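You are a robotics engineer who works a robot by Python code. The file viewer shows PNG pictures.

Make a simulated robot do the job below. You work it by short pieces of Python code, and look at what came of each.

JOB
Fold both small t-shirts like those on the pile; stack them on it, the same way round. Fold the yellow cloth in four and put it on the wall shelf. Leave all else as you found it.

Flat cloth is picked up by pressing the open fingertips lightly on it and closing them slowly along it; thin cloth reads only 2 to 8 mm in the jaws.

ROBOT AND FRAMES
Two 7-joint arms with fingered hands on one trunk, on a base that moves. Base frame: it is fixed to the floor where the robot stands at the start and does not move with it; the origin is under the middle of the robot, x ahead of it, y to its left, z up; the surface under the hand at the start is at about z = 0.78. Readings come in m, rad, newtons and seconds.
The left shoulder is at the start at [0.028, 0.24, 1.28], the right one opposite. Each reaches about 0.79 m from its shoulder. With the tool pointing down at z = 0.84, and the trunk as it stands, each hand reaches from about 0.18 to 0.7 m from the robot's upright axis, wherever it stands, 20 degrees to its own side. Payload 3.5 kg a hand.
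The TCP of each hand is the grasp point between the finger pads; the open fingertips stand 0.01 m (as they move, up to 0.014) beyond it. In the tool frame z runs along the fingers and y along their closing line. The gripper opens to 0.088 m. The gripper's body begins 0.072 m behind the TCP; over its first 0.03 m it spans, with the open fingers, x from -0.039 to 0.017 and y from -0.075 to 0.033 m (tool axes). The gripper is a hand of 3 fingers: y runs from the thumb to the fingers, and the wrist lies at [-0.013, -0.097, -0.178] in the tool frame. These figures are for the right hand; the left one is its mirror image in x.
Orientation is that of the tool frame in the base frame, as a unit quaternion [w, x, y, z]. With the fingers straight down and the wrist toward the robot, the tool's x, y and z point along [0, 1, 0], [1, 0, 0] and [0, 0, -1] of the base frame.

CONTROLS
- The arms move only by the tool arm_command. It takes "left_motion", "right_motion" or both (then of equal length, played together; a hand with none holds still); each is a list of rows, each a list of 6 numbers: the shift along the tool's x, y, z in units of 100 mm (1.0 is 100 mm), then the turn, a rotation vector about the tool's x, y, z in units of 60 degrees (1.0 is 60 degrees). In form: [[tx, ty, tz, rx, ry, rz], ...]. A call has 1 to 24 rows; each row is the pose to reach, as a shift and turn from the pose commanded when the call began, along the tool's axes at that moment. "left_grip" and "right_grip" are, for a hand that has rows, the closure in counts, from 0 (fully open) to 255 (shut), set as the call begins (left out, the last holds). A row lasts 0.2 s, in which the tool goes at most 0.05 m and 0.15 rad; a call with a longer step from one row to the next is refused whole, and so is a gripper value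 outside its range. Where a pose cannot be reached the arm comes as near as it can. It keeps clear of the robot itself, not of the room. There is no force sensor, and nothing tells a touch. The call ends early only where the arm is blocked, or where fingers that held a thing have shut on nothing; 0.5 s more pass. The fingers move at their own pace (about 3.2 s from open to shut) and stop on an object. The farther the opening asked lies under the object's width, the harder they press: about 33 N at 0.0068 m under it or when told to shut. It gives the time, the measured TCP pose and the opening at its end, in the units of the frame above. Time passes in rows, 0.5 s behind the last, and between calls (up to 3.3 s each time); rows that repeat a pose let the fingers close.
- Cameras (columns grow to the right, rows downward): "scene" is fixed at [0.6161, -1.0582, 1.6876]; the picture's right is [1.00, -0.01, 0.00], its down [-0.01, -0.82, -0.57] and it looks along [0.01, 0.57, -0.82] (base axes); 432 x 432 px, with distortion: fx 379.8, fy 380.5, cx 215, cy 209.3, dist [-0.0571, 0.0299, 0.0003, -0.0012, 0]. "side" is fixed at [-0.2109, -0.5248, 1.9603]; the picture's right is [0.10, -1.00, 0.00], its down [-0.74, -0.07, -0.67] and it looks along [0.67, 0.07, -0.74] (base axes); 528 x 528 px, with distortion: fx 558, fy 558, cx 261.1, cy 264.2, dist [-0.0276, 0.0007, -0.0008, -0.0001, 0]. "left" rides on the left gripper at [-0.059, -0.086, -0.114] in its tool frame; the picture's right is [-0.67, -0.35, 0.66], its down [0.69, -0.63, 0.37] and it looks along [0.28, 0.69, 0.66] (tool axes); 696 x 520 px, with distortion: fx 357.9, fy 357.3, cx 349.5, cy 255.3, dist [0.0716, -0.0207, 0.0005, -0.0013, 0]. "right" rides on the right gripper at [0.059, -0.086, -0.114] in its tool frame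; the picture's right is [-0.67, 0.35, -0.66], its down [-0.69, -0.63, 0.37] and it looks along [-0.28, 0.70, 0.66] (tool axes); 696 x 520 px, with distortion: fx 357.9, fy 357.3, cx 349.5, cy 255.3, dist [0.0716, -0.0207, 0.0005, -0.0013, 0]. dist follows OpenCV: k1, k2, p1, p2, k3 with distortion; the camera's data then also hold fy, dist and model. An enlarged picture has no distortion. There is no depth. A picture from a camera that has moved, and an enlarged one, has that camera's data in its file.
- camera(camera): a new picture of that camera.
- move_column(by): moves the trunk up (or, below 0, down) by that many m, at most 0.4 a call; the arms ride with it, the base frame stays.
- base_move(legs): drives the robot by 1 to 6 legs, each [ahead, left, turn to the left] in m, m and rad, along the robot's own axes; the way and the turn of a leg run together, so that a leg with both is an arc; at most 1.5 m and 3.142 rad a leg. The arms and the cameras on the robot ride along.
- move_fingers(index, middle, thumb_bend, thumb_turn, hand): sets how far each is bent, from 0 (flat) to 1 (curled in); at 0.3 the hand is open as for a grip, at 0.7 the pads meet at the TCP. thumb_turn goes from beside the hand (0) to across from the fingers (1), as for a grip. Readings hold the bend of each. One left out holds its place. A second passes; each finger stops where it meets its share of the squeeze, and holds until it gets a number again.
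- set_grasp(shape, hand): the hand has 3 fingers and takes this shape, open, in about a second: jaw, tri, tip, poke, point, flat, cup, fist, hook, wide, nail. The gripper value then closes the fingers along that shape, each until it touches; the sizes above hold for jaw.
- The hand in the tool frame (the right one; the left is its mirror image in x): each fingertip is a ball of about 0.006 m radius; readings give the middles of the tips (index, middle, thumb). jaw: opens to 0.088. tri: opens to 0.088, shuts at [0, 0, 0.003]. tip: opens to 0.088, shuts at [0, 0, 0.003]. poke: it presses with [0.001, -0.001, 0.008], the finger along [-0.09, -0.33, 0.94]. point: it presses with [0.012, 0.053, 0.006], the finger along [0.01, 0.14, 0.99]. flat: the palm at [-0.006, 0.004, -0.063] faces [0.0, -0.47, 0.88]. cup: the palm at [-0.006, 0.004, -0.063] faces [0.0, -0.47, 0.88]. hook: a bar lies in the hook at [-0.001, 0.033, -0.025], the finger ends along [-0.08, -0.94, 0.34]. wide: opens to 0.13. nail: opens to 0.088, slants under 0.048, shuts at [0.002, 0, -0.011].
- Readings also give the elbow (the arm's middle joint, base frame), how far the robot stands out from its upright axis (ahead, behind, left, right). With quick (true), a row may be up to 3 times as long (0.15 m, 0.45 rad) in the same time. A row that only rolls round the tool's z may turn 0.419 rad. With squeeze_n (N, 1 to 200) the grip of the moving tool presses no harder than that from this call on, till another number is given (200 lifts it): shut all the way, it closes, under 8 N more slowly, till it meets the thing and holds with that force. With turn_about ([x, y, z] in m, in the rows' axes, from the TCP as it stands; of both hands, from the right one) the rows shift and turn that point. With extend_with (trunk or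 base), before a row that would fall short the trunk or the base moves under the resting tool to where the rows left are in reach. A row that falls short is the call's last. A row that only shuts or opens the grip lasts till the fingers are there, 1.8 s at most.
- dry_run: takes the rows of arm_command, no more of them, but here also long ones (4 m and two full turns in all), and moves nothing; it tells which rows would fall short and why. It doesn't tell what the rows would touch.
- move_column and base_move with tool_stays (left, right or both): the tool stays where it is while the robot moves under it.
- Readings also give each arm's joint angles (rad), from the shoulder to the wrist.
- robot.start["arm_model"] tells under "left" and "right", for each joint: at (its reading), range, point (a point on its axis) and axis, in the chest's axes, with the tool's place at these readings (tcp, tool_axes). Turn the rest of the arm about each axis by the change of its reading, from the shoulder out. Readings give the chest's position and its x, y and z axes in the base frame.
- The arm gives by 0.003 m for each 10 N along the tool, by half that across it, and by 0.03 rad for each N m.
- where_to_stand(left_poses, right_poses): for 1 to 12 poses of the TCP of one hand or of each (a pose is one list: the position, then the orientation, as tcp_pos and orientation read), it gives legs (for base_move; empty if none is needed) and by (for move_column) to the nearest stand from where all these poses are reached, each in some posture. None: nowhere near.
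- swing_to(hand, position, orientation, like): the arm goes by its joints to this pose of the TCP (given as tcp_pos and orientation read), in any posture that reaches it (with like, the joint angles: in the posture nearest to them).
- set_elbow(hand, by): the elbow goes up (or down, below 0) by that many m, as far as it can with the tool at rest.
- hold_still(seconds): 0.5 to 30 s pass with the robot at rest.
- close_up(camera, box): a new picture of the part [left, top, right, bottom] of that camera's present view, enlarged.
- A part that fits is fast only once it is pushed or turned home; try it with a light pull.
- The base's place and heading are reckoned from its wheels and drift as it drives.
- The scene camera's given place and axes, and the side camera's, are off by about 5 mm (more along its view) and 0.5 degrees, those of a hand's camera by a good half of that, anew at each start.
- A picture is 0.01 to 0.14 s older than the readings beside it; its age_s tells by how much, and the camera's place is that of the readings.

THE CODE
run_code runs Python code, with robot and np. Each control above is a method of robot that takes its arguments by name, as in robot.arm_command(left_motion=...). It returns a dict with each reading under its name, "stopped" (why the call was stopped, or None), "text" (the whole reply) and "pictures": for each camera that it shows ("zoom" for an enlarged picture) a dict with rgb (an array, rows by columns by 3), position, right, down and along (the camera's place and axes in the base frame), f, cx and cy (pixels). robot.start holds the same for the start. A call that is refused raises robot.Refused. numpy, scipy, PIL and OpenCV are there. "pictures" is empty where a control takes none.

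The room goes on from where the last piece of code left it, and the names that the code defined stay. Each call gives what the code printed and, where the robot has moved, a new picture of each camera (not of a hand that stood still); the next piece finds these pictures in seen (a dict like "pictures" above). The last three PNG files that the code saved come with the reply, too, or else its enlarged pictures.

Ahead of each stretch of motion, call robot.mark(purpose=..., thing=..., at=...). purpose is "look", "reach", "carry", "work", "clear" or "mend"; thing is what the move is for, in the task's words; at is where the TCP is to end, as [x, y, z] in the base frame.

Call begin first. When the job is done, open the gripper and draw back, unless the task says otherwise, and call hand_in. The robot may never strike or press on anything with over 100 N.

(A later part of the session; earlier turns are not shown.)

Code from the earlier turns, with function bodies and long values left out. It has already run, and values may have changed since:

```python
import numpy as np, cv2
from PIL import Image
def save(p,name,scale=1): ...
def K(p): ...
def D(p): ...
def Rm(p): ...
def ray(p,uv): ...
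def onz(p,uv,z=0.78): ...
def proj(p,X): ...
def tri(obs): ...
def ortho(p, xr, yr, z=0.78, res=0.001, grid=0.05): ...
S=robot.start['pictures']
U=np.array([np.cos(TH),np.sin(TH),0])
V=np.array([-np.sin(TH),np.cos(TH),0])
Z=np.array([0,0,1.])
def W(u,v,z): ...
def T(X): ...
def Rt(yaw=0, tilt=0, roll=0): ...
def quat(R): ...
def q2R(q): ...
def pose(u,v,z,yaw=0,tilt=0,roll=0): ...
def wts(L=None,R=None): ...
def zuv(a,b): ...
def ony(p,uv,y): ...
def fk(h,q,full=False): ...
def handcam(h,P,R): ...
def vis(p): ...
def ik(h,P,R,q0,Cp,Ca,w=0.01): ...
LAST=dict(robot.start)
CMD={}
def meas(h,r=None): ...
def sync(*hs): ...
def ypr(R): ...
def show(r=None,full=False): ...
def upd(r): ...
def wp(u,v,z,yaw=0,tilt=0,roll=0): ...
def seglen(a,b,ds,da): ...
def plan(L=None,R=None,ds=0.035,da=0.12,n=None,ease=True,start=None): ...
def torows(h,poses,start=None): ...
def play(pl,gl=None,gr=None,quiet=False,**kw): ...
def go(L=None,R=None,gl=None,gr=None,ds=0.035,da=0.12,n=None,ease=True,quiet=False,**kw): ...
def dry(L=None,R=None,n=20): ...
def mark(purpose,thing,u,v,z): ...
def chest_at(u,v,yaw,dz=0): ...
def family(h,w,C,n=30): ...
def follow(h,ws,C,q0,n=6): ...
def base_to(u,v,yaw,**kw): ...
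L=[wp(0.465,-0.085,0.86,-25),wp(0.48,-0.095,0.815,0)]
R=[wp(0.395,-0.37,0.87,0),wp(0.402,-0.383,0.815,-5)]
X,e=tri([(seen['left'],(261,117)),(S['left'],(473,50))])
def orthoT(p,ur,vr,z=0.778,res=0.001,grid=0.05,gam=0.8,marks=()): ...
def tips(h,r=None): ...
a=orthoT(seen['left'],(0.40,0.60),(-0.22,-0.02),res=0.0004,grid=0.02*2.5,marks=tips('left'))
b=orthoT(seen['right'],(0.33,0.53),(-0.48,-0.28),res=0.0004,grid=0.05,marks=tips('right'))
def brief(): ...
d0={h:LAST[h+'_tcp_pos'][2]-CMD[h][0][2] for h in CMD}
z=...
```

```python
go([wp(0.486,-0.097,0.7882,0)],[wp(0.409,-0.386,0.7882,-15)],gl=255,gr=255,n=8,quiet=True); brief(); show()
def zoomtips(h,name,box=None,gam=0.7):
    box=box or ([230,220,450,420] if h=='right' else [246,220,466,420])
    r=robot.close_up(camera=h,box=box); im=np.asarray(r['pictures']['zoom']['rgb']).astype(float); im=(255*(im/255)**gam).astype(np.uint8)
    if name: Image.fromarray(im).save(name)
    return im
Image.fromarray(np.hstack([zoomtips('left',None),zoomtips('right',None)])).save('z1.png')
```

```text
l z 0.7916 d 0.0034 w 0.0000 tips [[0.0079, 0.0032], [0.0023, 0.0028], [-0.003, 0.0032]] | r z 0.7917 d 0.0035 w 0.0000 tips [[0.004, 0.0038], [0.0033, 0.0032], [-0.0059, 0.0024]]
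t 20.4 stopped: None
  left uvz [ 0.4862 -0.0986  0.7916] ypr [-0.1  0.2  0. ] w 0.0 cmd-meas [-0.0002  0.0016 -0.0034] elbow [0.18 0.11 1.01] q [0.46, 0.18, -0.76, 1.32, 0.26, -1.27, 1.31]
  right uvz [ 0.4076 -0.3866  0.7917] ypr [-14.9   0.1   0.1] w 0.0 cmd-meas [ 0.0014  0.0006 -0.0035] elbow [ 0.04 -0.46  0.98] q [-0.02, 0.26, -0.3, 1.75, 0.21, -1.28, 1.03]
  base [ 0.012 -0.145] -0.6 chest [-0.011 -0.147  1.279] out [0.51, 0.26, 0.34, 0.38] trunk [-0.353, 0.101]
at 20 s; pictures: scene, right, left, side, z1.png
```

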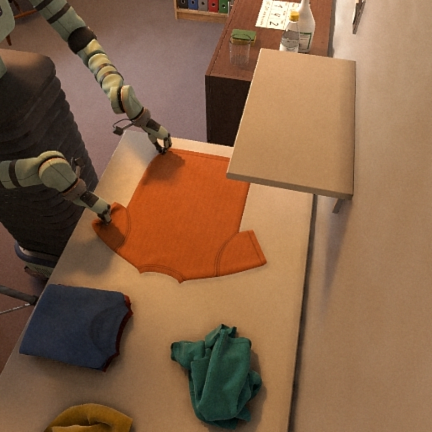

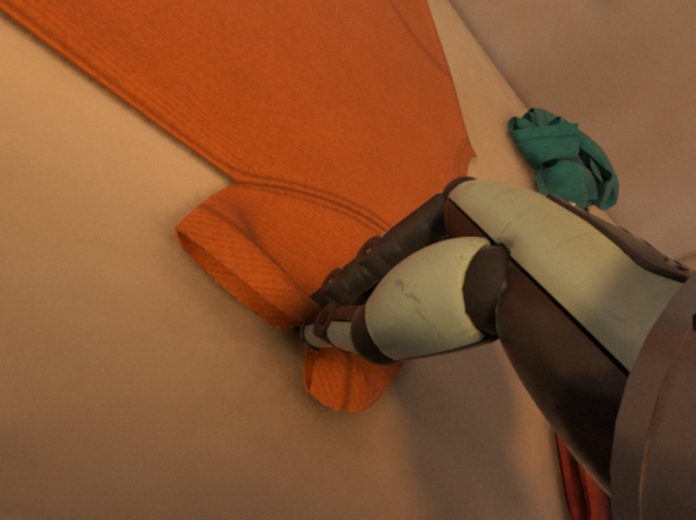

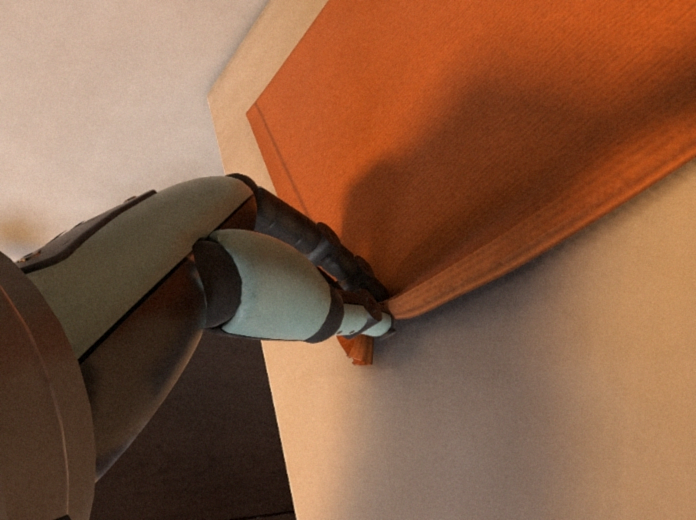

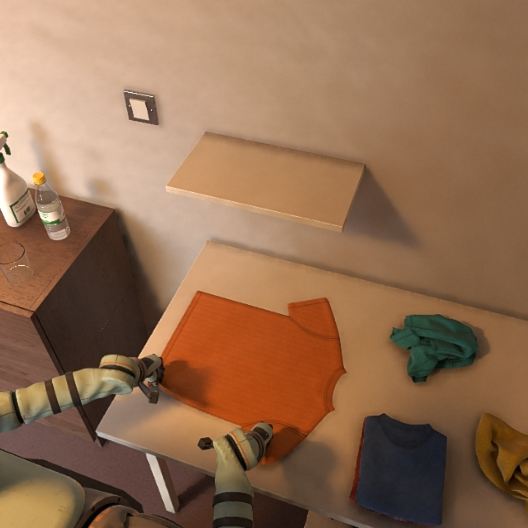

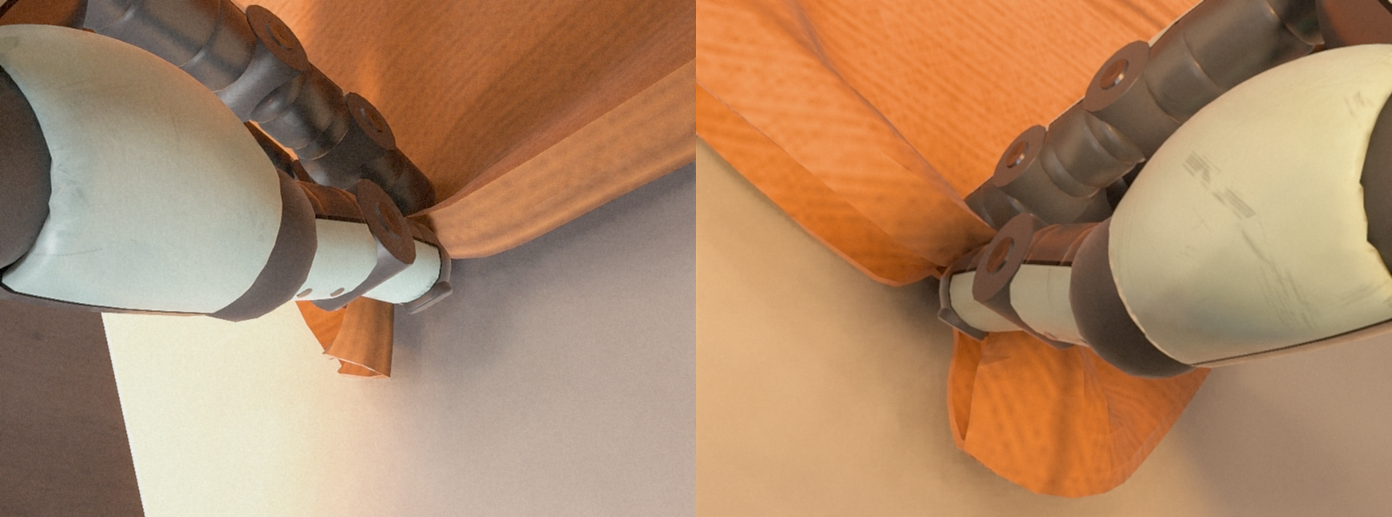

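```python
mark('work','orange t-shirt',0.32,-0.386,0.85)
L=[wp(0.47,-0.097,0.812,0),wp(0.385,-0.097,0.825,0)]; R=[wp(0.395,-0.386,0.815,-12),wp(0.32,-0.386,0.85,-5)]
go(L,R,ds=0.018)
def views(ur=(0.25,0.95),vr=(-0.75,0.05),z=0.782,res=0.001,cams=('side','scene'),name='o1.png',marks=(),src=None):
    src=src or {c:robot.camera(camera=c)['pictures'][c] for c in cams}
    ims=[orthoT(src[c],ur,vr,z,res,marks=marks) for c in cams]
    Image.fromarray(np.hstack(ims)).save(name); return src
_=views()
```

```text
t 23.2 stopped: None
  left uvz [ 0.3854 -0.0987  0.8251] ypr [ 0.  -0.   0.2] w 0.0 cmd-meas [-0.0004  0.0017 -0.0001] elbow [0.1  0.13 0.99] q [0.18, 0.21, -0.79, 1.78, 0.22, -1.57, 1.37]
  right uvz [ 0.3189 -0.3864  0.8513] ypr [-5.2  0.1  0.1] w 0.0 cmd-meas [ 0.0011  0.0004 -0.0013] elbow [-0.05 -0.49  1.  ] q [-0.28, 0.4, -0.32, 2.19, 0.37, -1.4, 0.92]
  base [ 0.012 -0.145] -0.6 chest [-0.011 -0.148  1.278] out [0.41, 0.26, 0.34, 0.41] trunk [-0.353, 0.101]
at 23 s; pictures: scene, right, left, side, o1.png
```

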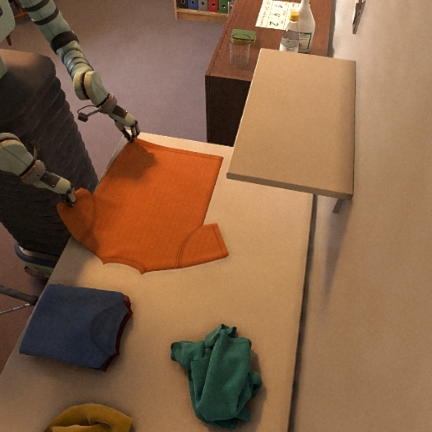

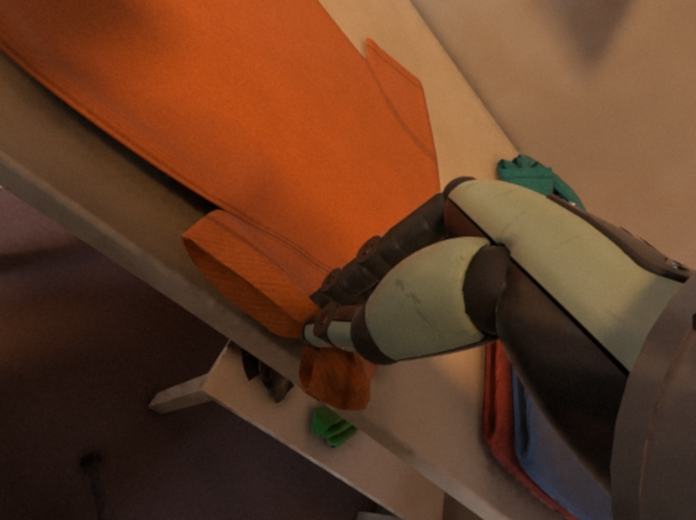

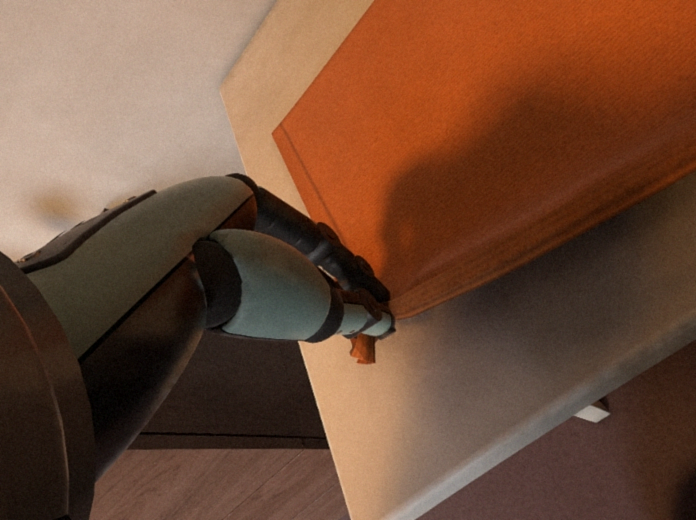

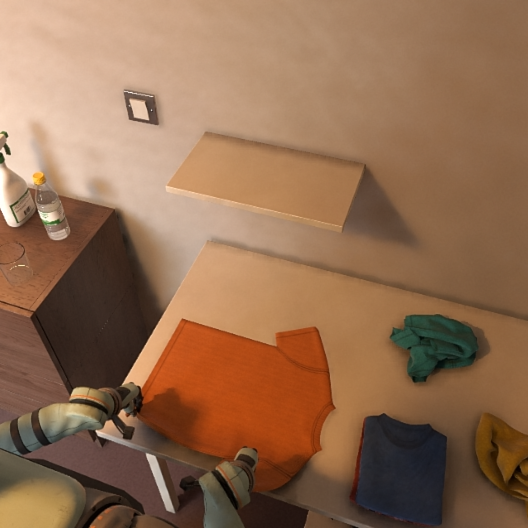

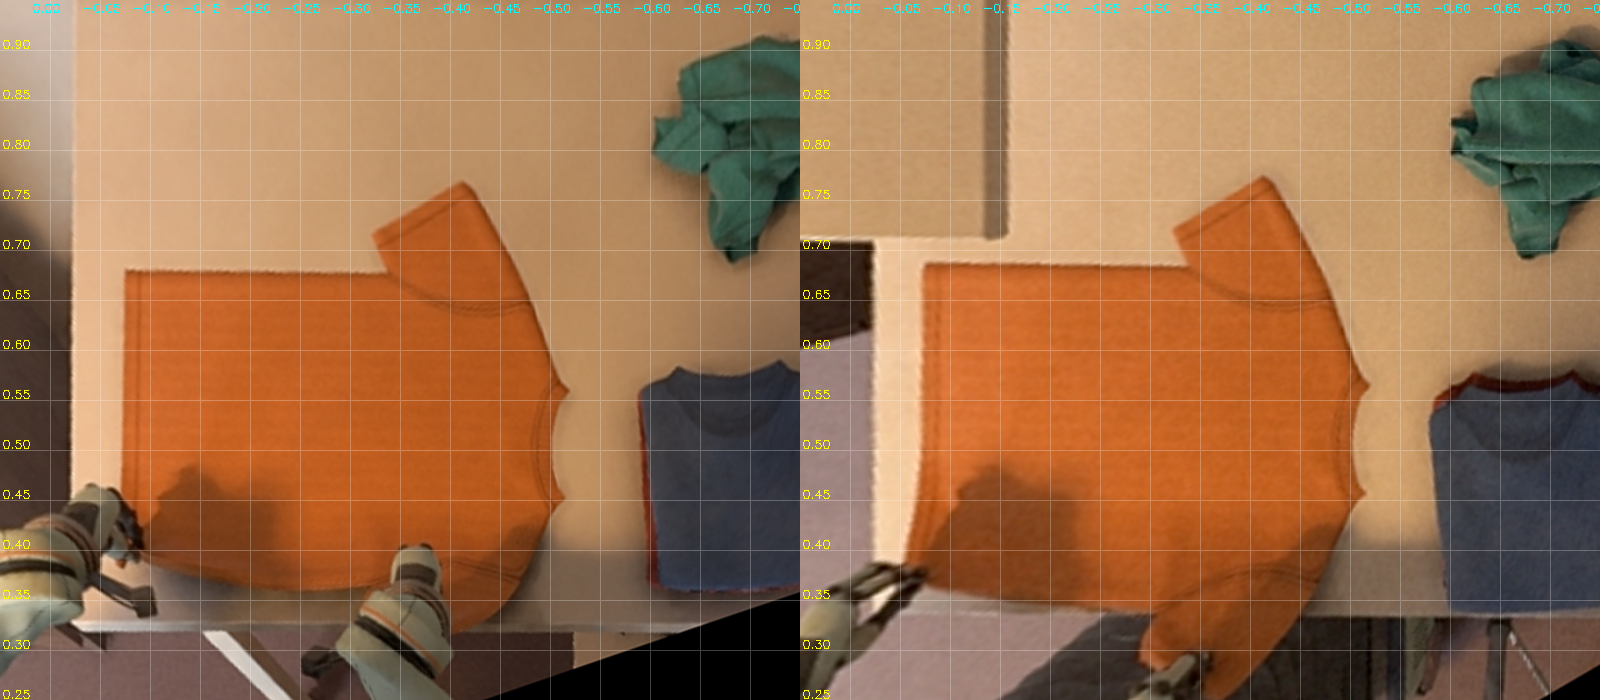

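```python
L=[wp(0.40,-0.097,0.835,0),wp(0.425,-0.097,0.837,0),wp(0.448,-0.097,0.825,0)]; R=[wp(0.365,-0.386,0.888,0),wp(0.43,-0.386,0.897,3),wp(0.495,-0.386,0.865,8)]
go(L,R,ds=0.022)
_=views()
```

```text
t 25.8 stopped: None
  left uvz [ 0.4484 -0.0988  0.8255] ypr [ 0.  -0.   0.2] w 0.0 cmd-meas [-0.0004  0.0018 -0.0005] elbow [0.16 0.13 1.01] q [0.38, 0.23, -0.79, 1.6, 0.33, -1.5, 1.39]
  right uvz [ 0.4939 -0.3868  0.8662] ypr [ 8.1 -0.   0. ] w 0.0 cmd-meas [ 0.0011  0.0008 -0.0012] elbow [ 0.13 -0.51  1.02] q [0.27, 0.44, -0.29, 1.68, 0.72, -1.33, 0.64]
  base [ 0.012 -0.145] -0.6 chest [-0.009 -0.148  1.279] out [0.53, 0.26, 0.35, 0.43] trunk [-0.353, 0.101]
at 26 s; pictures: scene, right, left, side, o1.png
```

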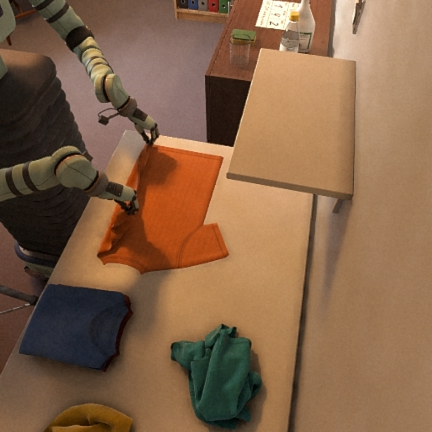

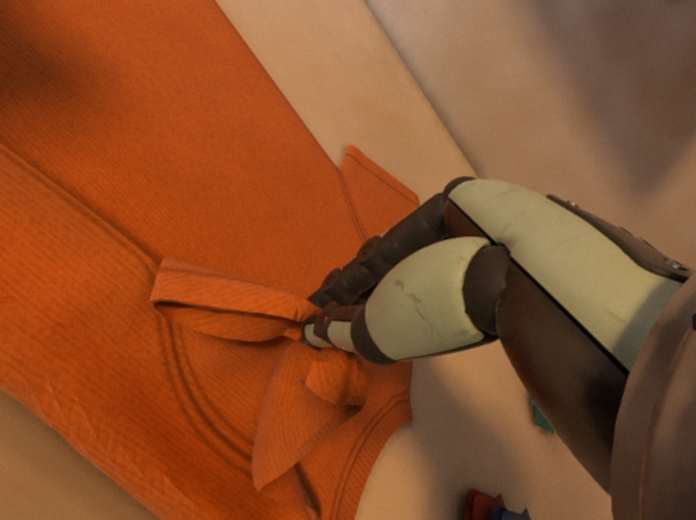

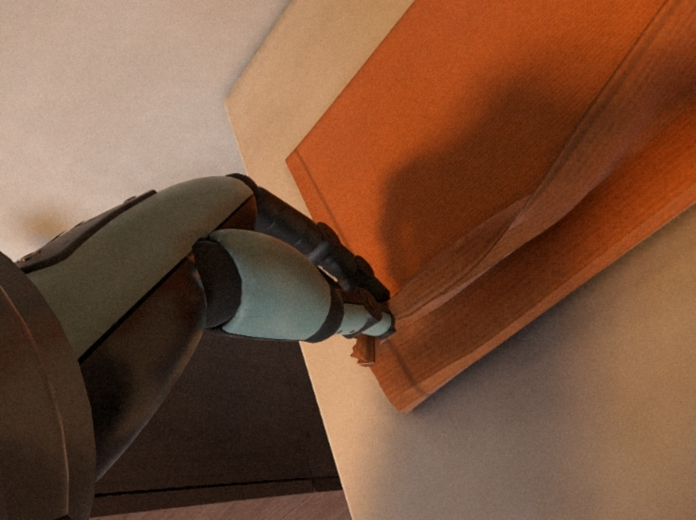

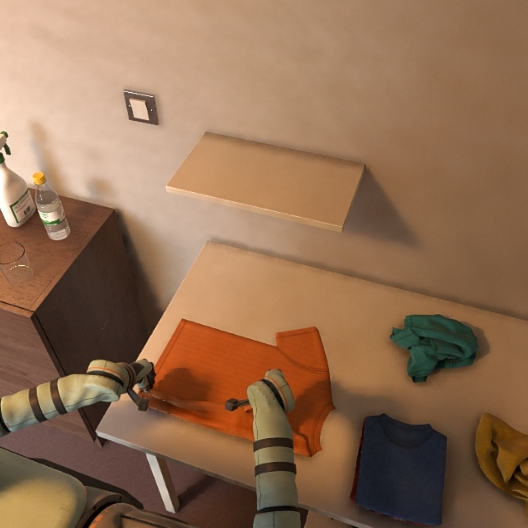

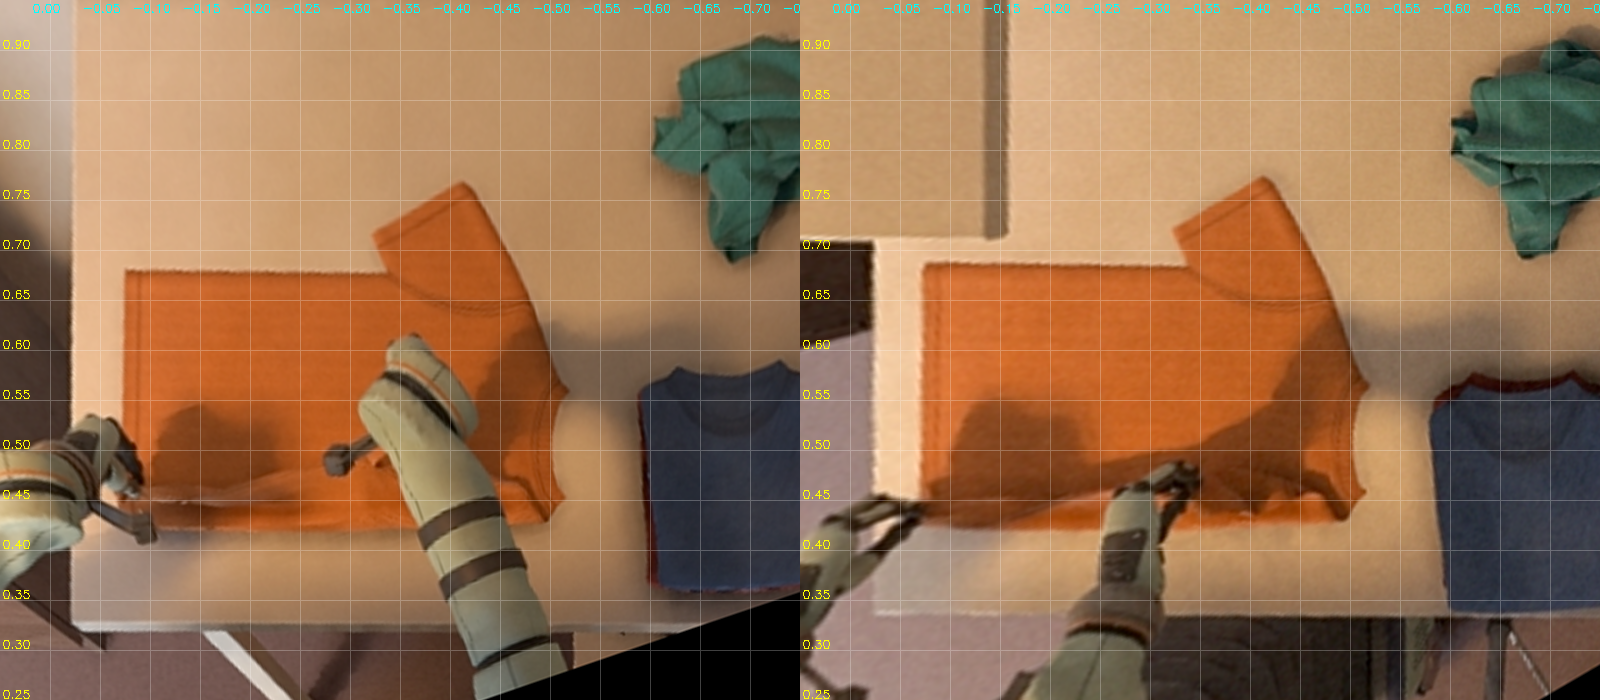

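```python
L=[wp(0.466,-0.097,0.805,0,-25)]; R=[wp(0.528,-0.386,0.81,0,-22)]
print(dry(L,R))
go(L,R,ds=0.018,da=0.1)
Image.fromarray(np.hstack([zoomtips('left',None,[200,150,560,480]),zoomtips('right',None,[130,150,490,480])])).save('z1.png')
_=views()
```

```text
every row is in reach
left fingertips at the last pose, as now bent (base frame): [[0.435, -0.211, 0.799], [0.434, -0.195, 0.801], [0.426, -0.204, 0.804]]
right fingertips at the last pose, as now bent (base frame): [[0.426, -0.493, 0.806], [0.422, -0.507, 0.808], [0.417, -0.495, 0.811]]
t 27.5 stopped: None
  left uvz [ 0.4662 -0.0988  0.8052] ypr [  0.  -24.9   0.1] w 0.0 cmd-meas [-0.0002  0.0018 -0.0002] elbow [0.23 0.09 1.04] q [0.64, 0.14, -0.68, 1.17, 0.85, -1.66, 1.24]
  right uvz [ 0.5266 -0.3861  0.8111] ypr [ -0.1 -21.9  -0. ] w 0.0 cmd-meas [ 0.0014  0.0001 -0.0011] elbow [ 0.22 -0.46  1.05] q [0.59, 0.32, -0.29, 1.07, 0.83, -1.52, 0.7]
  base [ 0.012 -0.145] -0.6 chest [-0.008 -0.148  1.279] out [0.58, 0.26, 0.32, 0.38] trunk [-0.353, 0.101]
at 28 s; pictures: scene, right, left, side, z1.png, o1.png
```

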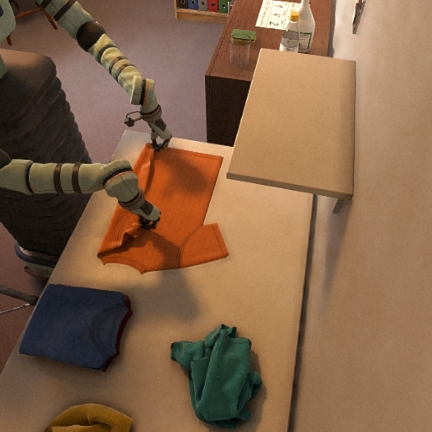

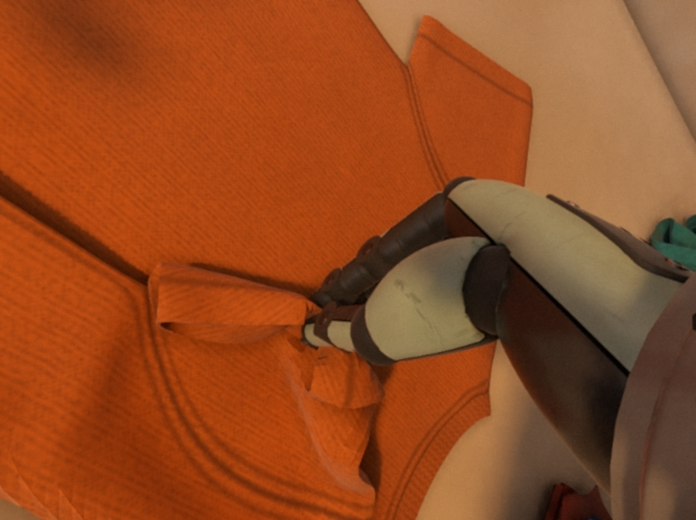

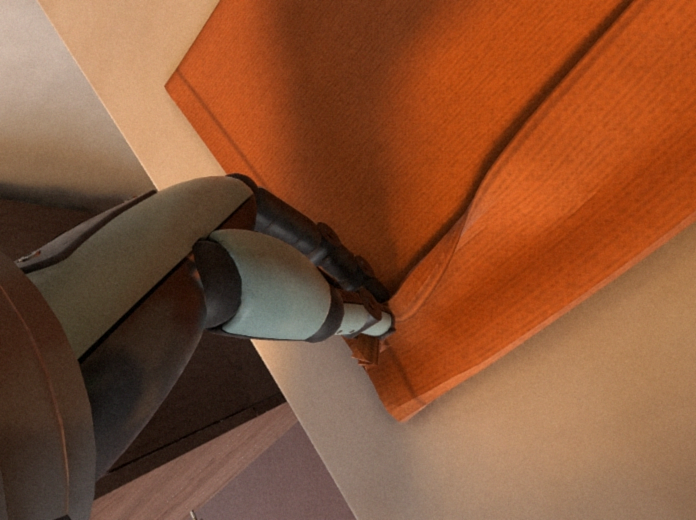

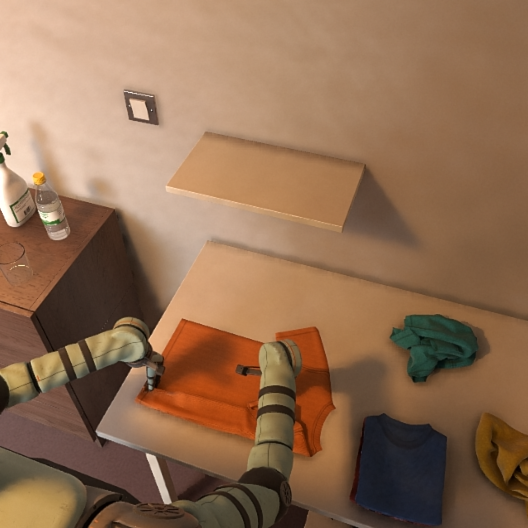

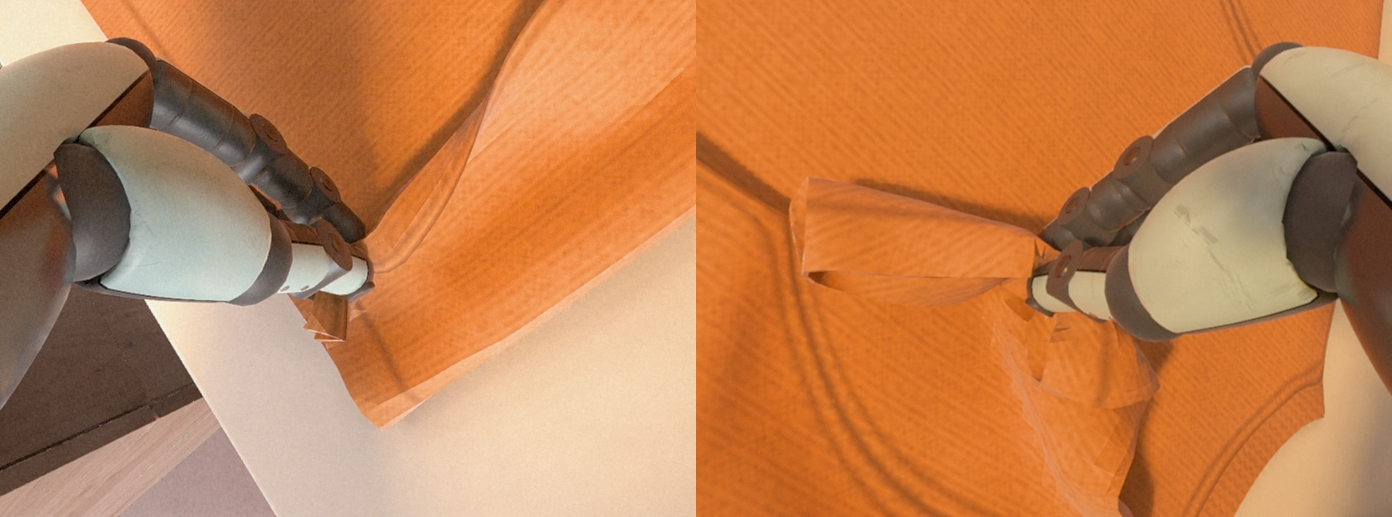

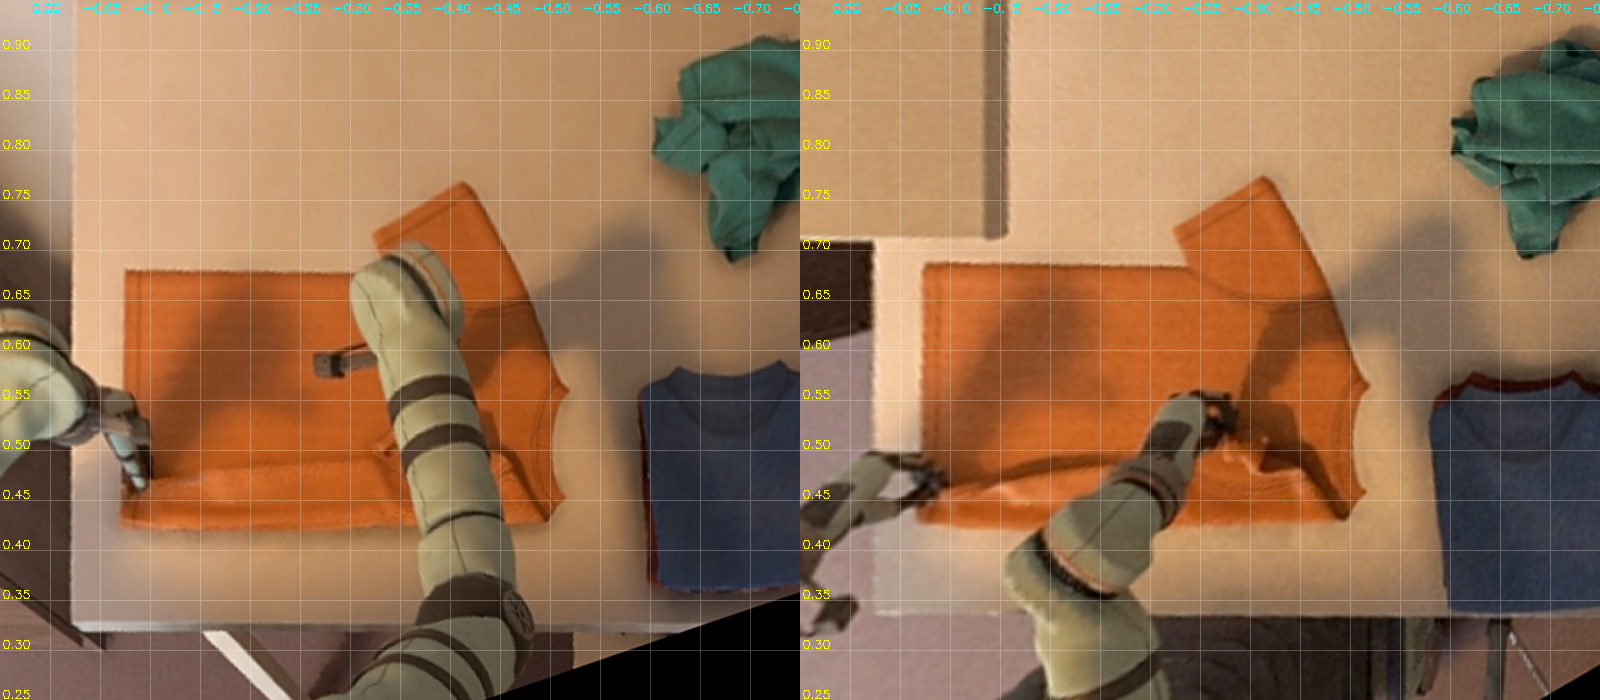

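```python
go([wp(0.478,-0.097,0.804,0,-25)],[wp(0.545,-0.386,0.808,0,-22)],n=2,quiet=True)
mark('clear','orange t-shirt',0.62,-0.386,0.86)
L=[wp(0.486,-0.097,0.804,0,-18),wp(0.52,-0.097,0.804,0,-5),wp(0.545,-0.097,0.85,0,5)]; R=[wp(0.553,-0.386,0.807,0,-15),wp(0.59,-0.386,0.805,0,-3),wp(0.62,-0.386,0.855,0,10)]
print(dry(L,R))
go(L,R,gl=150,gr=150,ds=0.014,da=0.05)
_=views()
```

```text
every row is in reach
left fingertips at the last pose, as now bent (base frame): [[0.514, -0.23, 0.848], [0.512, -0.214, 0.848], [0.505, -0.223, 0.847]]
right fingertips at the last pose, as now bent (base frame): [[0.518, -0.515, 0.853], [0.514, -0.529, 0.854], [0.507, -0.517, 0.853]]
t 32.5 stopped: None
  left uvz [ 0.5445 -0.0987  0.8501] ypr [-0.   5.1 -0.1] w 0.0364 cmd-meas [ 0.0005  0.0017 -0.0001] elbow [0.23 0.12 1.04] q [0.62, 0.22, -0.77, 1.32, 0.34, -1.31, 1.34]
  right uvz [ 0.6189 -0.3863  0.8562] ypr [-0.1 10.1  0.2] w 0.0374 cmd-meas [ 0.0011  0.0003 -0.0012] elbow [ 0.21 -0.47  1.05] q [0.56, 0.35, -0.34, 1.14, 0.44, -0.9, 0.65]
  base [ 0.012 -0.145] -0.6 chest [-0.008 -0.148  1.279] out [0.66, 0.26, 0.34, 0.39] trunk [-0.353, 0.101]
at 33 s; pictures: scene, right, left, side, o1.png
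```

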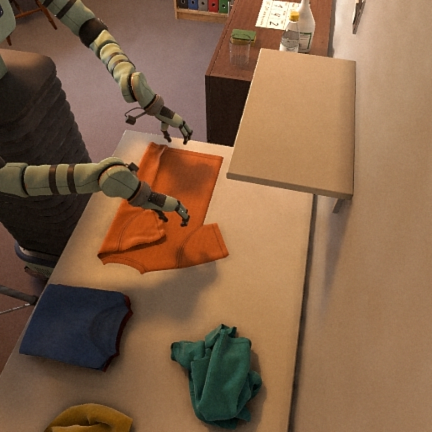

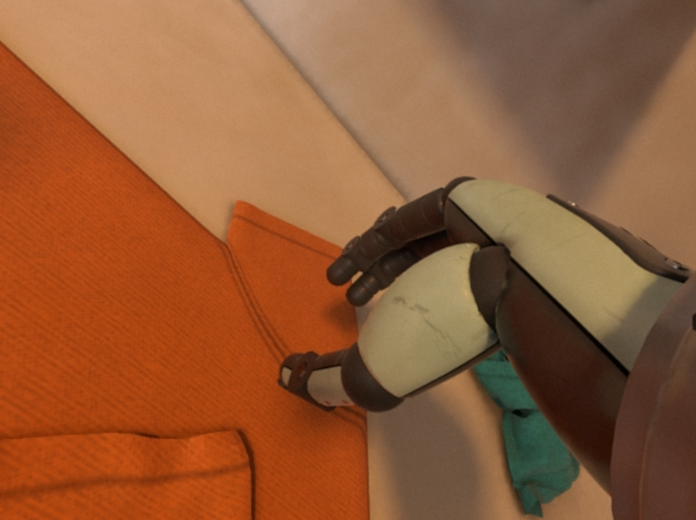

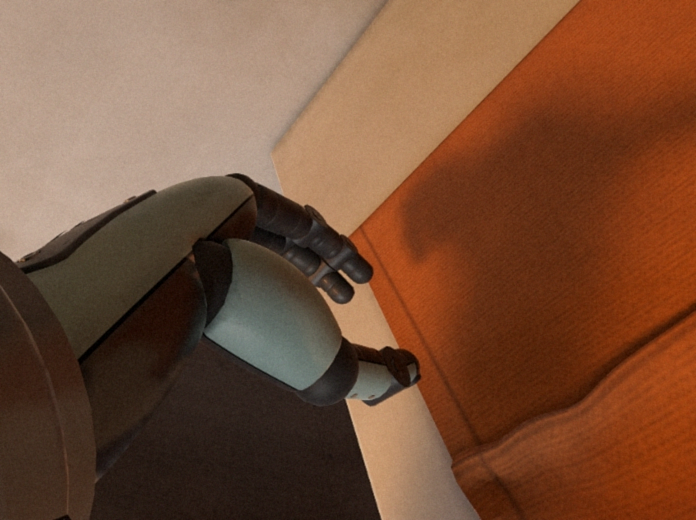

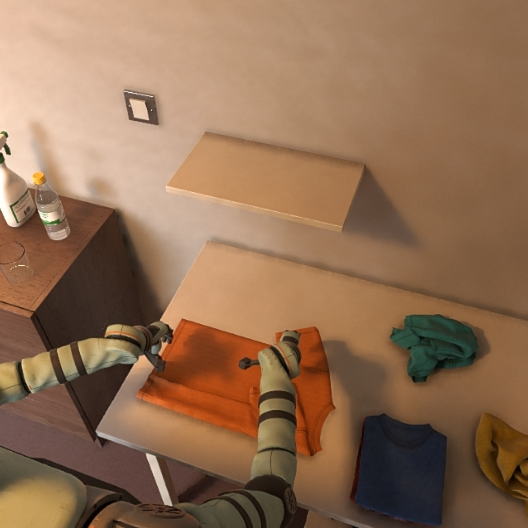

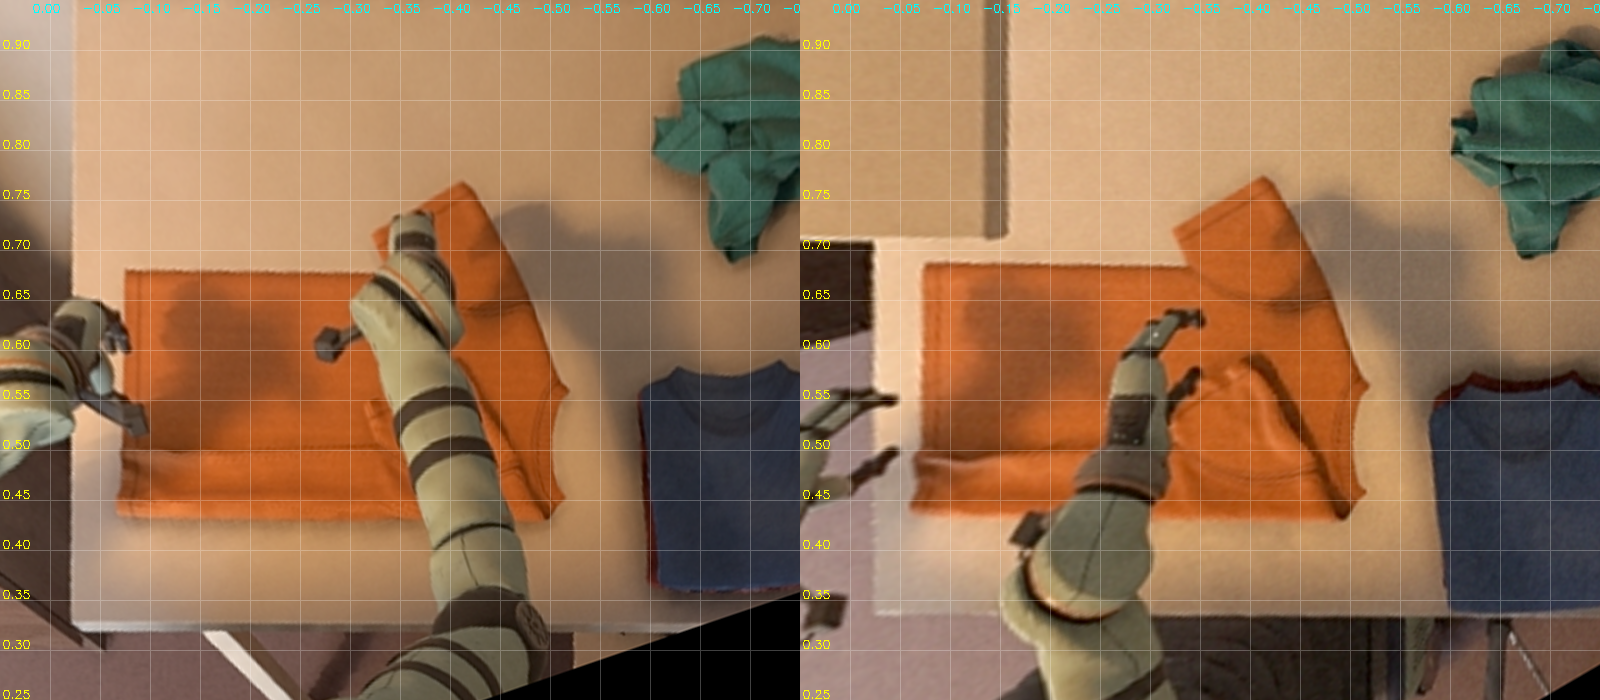

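```python
mark('reach','orange t-shirt',0.745,-0.387,0.79)
r=base_to(0.10,-0.15,0)
def column(by,**kw):
    r=upd(robot.move_column(by=by,**kw)); sync(); show()
    if r['stopped']: print(r['text'])
    return r
r=column(-0.14,tool_stays='both'); print(LAST['chest axes'])
```

```text
t 34.2 stopped: None
  left uvz [ 0.6374 -0.0976  0.8492] ypr [ 0.6  5.1 -0.1] w 0.0364 cmd-meas [0. 0. 0.] elbow [0.32 0.11 1.04] q [0.62, 0.22, -0.77, 1.32, 0.34, -1.31, 1.34]
  right uvz [ 0.715  -0.3843  0.8553] ypr [ 0.7 10.   0.2] w 0.0374 cmd-meas [0. 0. 0.] elbow [ 0.31 -0.47  1.05] q [0.56, 0.35, -0.34, 1.15, 0.44, -0.9, 0.66]
  base [ 0.101 -0.152] -0.1 chest [ 0.087 -0.153  1.279] out [0.66, 0.26, 0.34, 0.39] trunk [-0.354, 0.101]
t 37.0 stopped: None
  left uvz [ 0.6357 -0.0974  0.8511] ypr [ 0.7  5.2 -0.1] w 0.0364 cmd-meas [0. 0. 0.] elbow [0.35 0.1  0.89] q [0.7, 0.19, -0.51, 1.82, 0.61, -1.96, 1.37]
  right uvz [ 0.713  -0.3843  0.8576] ypr [ 0.7 10.1  0.1] w 0.0374 cmd-meas [0. 0. 0.] elbow [ 0.34 -0.49  0.9 ] q [0.64, 0.43, -0.15, 1.7, 0.7, -1.55, 0.82]
  base [ 0.1   -0.152] -0.1 chest [ 0.121 -0.153  1.138] out [0.66, 0.26, 0.32, 0.41] trunk [-0.214, 0.241]
[[0.961, -0.2292, -0.1548], [0.2321, 0.9727, 0.0006], [0.1504, -0.0365, 0.9879]]
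at 37 s; pictures: scene, right, left, side
```

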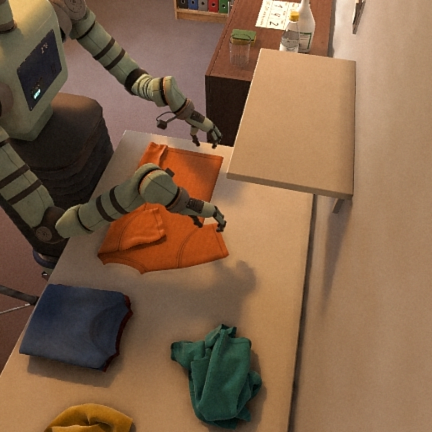

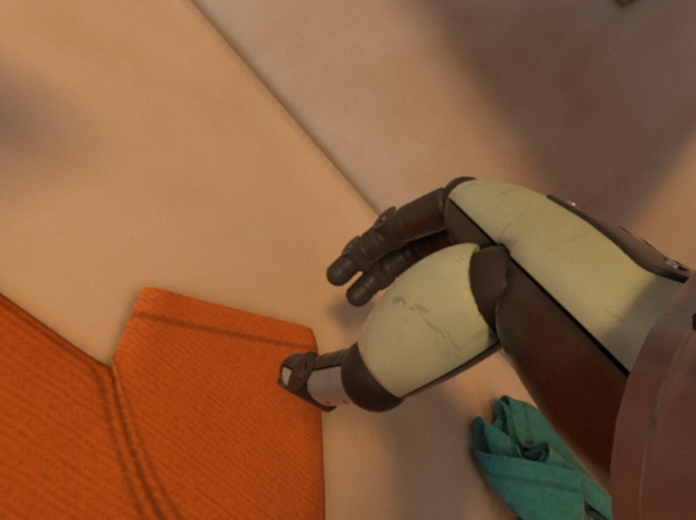

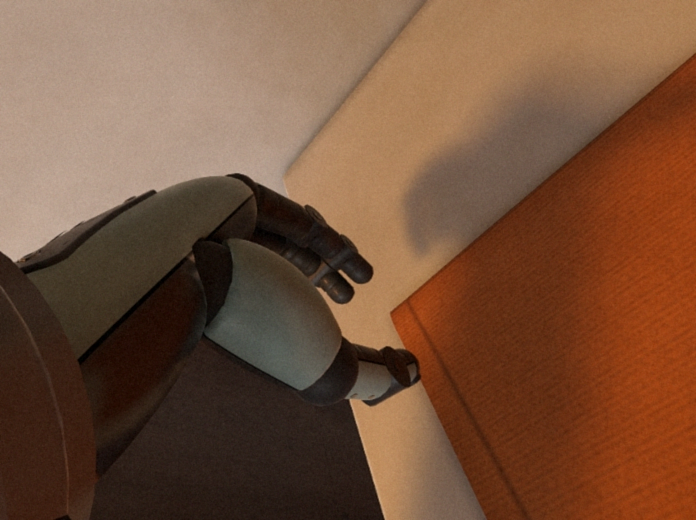

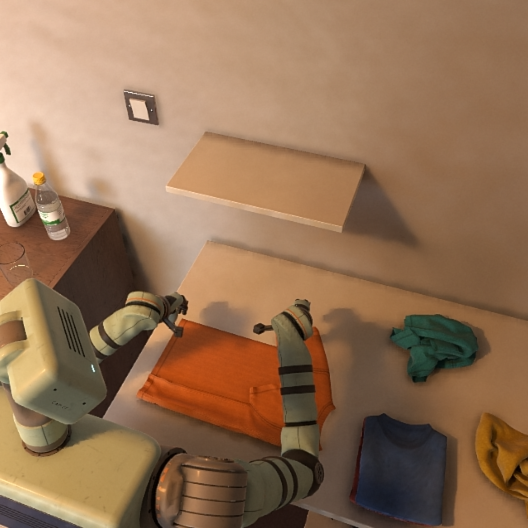

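```python
a=orthoT(seen['left'],(0.58,0.78),(-0.22,-0.02),z=0.783,res=0.0004,marks=tips('left'))
b=orthoT(seen['right'],(0.63,0.83),(-0.48,-0.28),z=0.783,res=0.0004,marks=tips('right'))
Image.fromarray(np.hstack([a[:500,:500],b[:500,:500]])).save('o1.png')
for h in ('left','right'):
    r=upd(robot.set_elbow(hand=h,by=0.08))
sync(); show()
```

```text
t 39.2 stopped: None
  left uvz [ 0.6359 -0.0977  0.8501] ypr [ 0.6  5.1 -0.1] w 0.0364 cmd-meas [0. 0. 0.] elbow [0.41 0.17 0.97] q [0.98, 0.53, -0.91, 1.84, 0.91, -1.88, 1.79]
  right uvz [ 0.7133 -0.3844  0.8567] ypr [ 0.5 10.1  0.2] w 0.0374 cmd-meas [0. 0. 0.] elbow [ 0.36 -0.58  0.98] q [0.8, 0.84, -0.62, 1.72, 0.85, -1.34, 1.21]
  base [ 0.1   -0.152] -0.1 chest [ 0.122 -0.153  1.136] out [0.66, 0.26, 0.39, 0.5] trunk [-0.214, 0.241]
at 39 s; pictures: scene, side, o1.png
```

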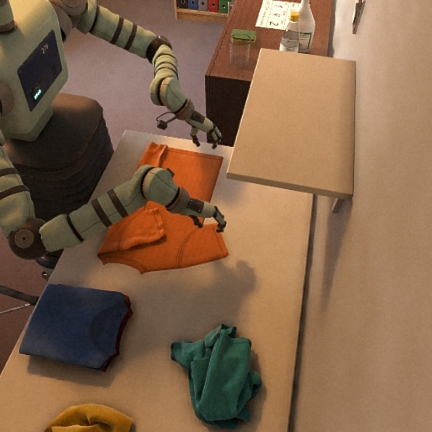

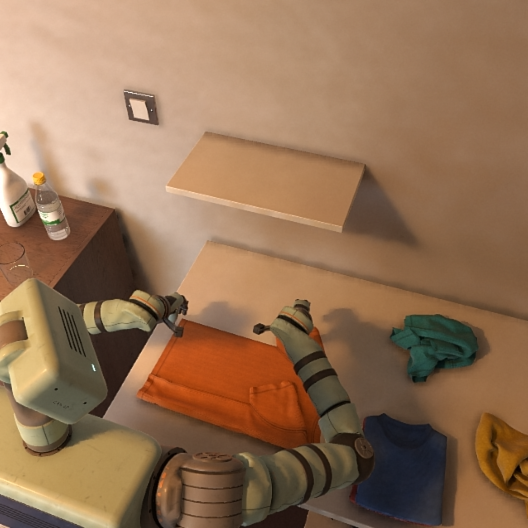

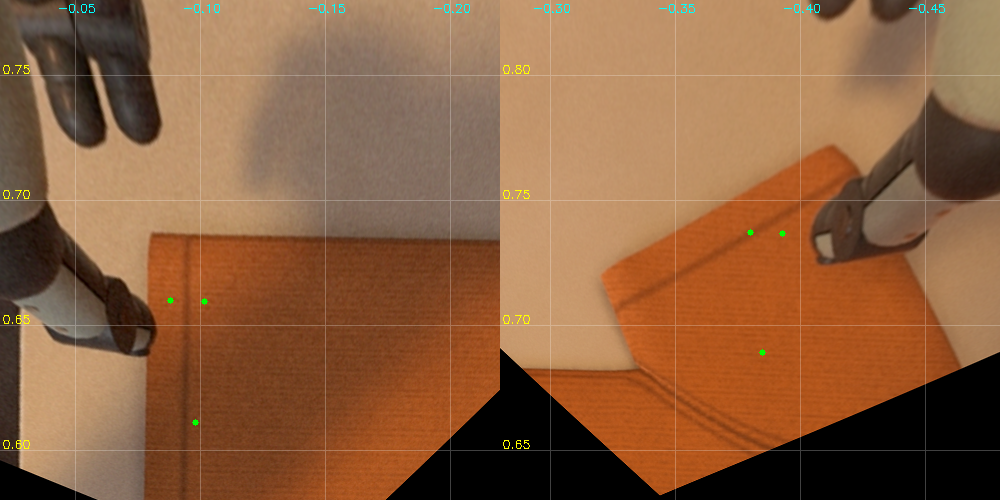

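```python
L=[wp(0.676,-0.099,0.815,0),wp(0.6765,-0.099,0.7885,0)]; R=[wp(0.751,-0.387,0.815,15),wp(0.751,-0.387,0.7885,15)]
go(L,R,ds=0.02,da=0.08,quiet=True); brief()
d=[LAST[h+'_tcp_pos'][2]-CMD[h][0][2] for h in CMD]
if all(0.001<x<0.006 for x in d):
    go([wp(0.658,-0.099,0.7885,0)],[wp(0.733,-0.392,0.7885,15)],gl=255,gr=255,n=7,ease=False,quiet=True); brief(); show()
    Image.fromarray(np.hstack([zoomtips('left',None),zoomtips('right',None)])).save('z1.png')
_=views()
```

```text
l z 0.7910 d 0.0025 w 0.0364 tips [[0.0236, 0.003], [0.0242, 0.0027], [-0.0235, 0.0022]] | r z 0.7909 d 0.0024 w 0.0374 tips [[0.0241, 0.0026], [0.0234, 0.0032], [-0.0246, 0.0018]]
l z 0.7920 d 0.0035 w 0.0000 tips [[0.0059, 0.0044], [0.0032, 0.0049], [-0.0083, 0.0034]] | r z 0.7912 d 0.0027 w 0.0000 tips [[0.0056, 0.0041], [0.0002, 0.0041], [-0.0076, 0.0022]]
t 42.9 stopped: None
  left uvz [ 0.6586 -0.0991  0.792 ] ypr [ 0.2  0.4 -0.3] w 0.0 cmd-meas [-0.0006  0.0001 -0.0035] elbow [0.41 0.16 0.96] q [0.99, 0.49, -0.96, 1.6, 0.85, -1.64, 1.65]
  right uvz [ 0.7336 -0.3914  0.7912] ypr [15.2  0.2 -0. ] w 0.0 cmd-meas [-0.0006 -0.0006 -0.0027] elbow [ 0.38 -0.56  0.99] q [0.9, 0.79, -0.73, 1.34, 1.14, -1.08, 0.65]
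  base [ 0.1   -0.152] -0.1 chest [ 0.121 -0.153  1.136] out [0.67, 0.26, 0.38, 0.48] trunk [-0.214, 0.241]
at 44 s; pictures: scene, right, left, side, z1.png, o1.png
```

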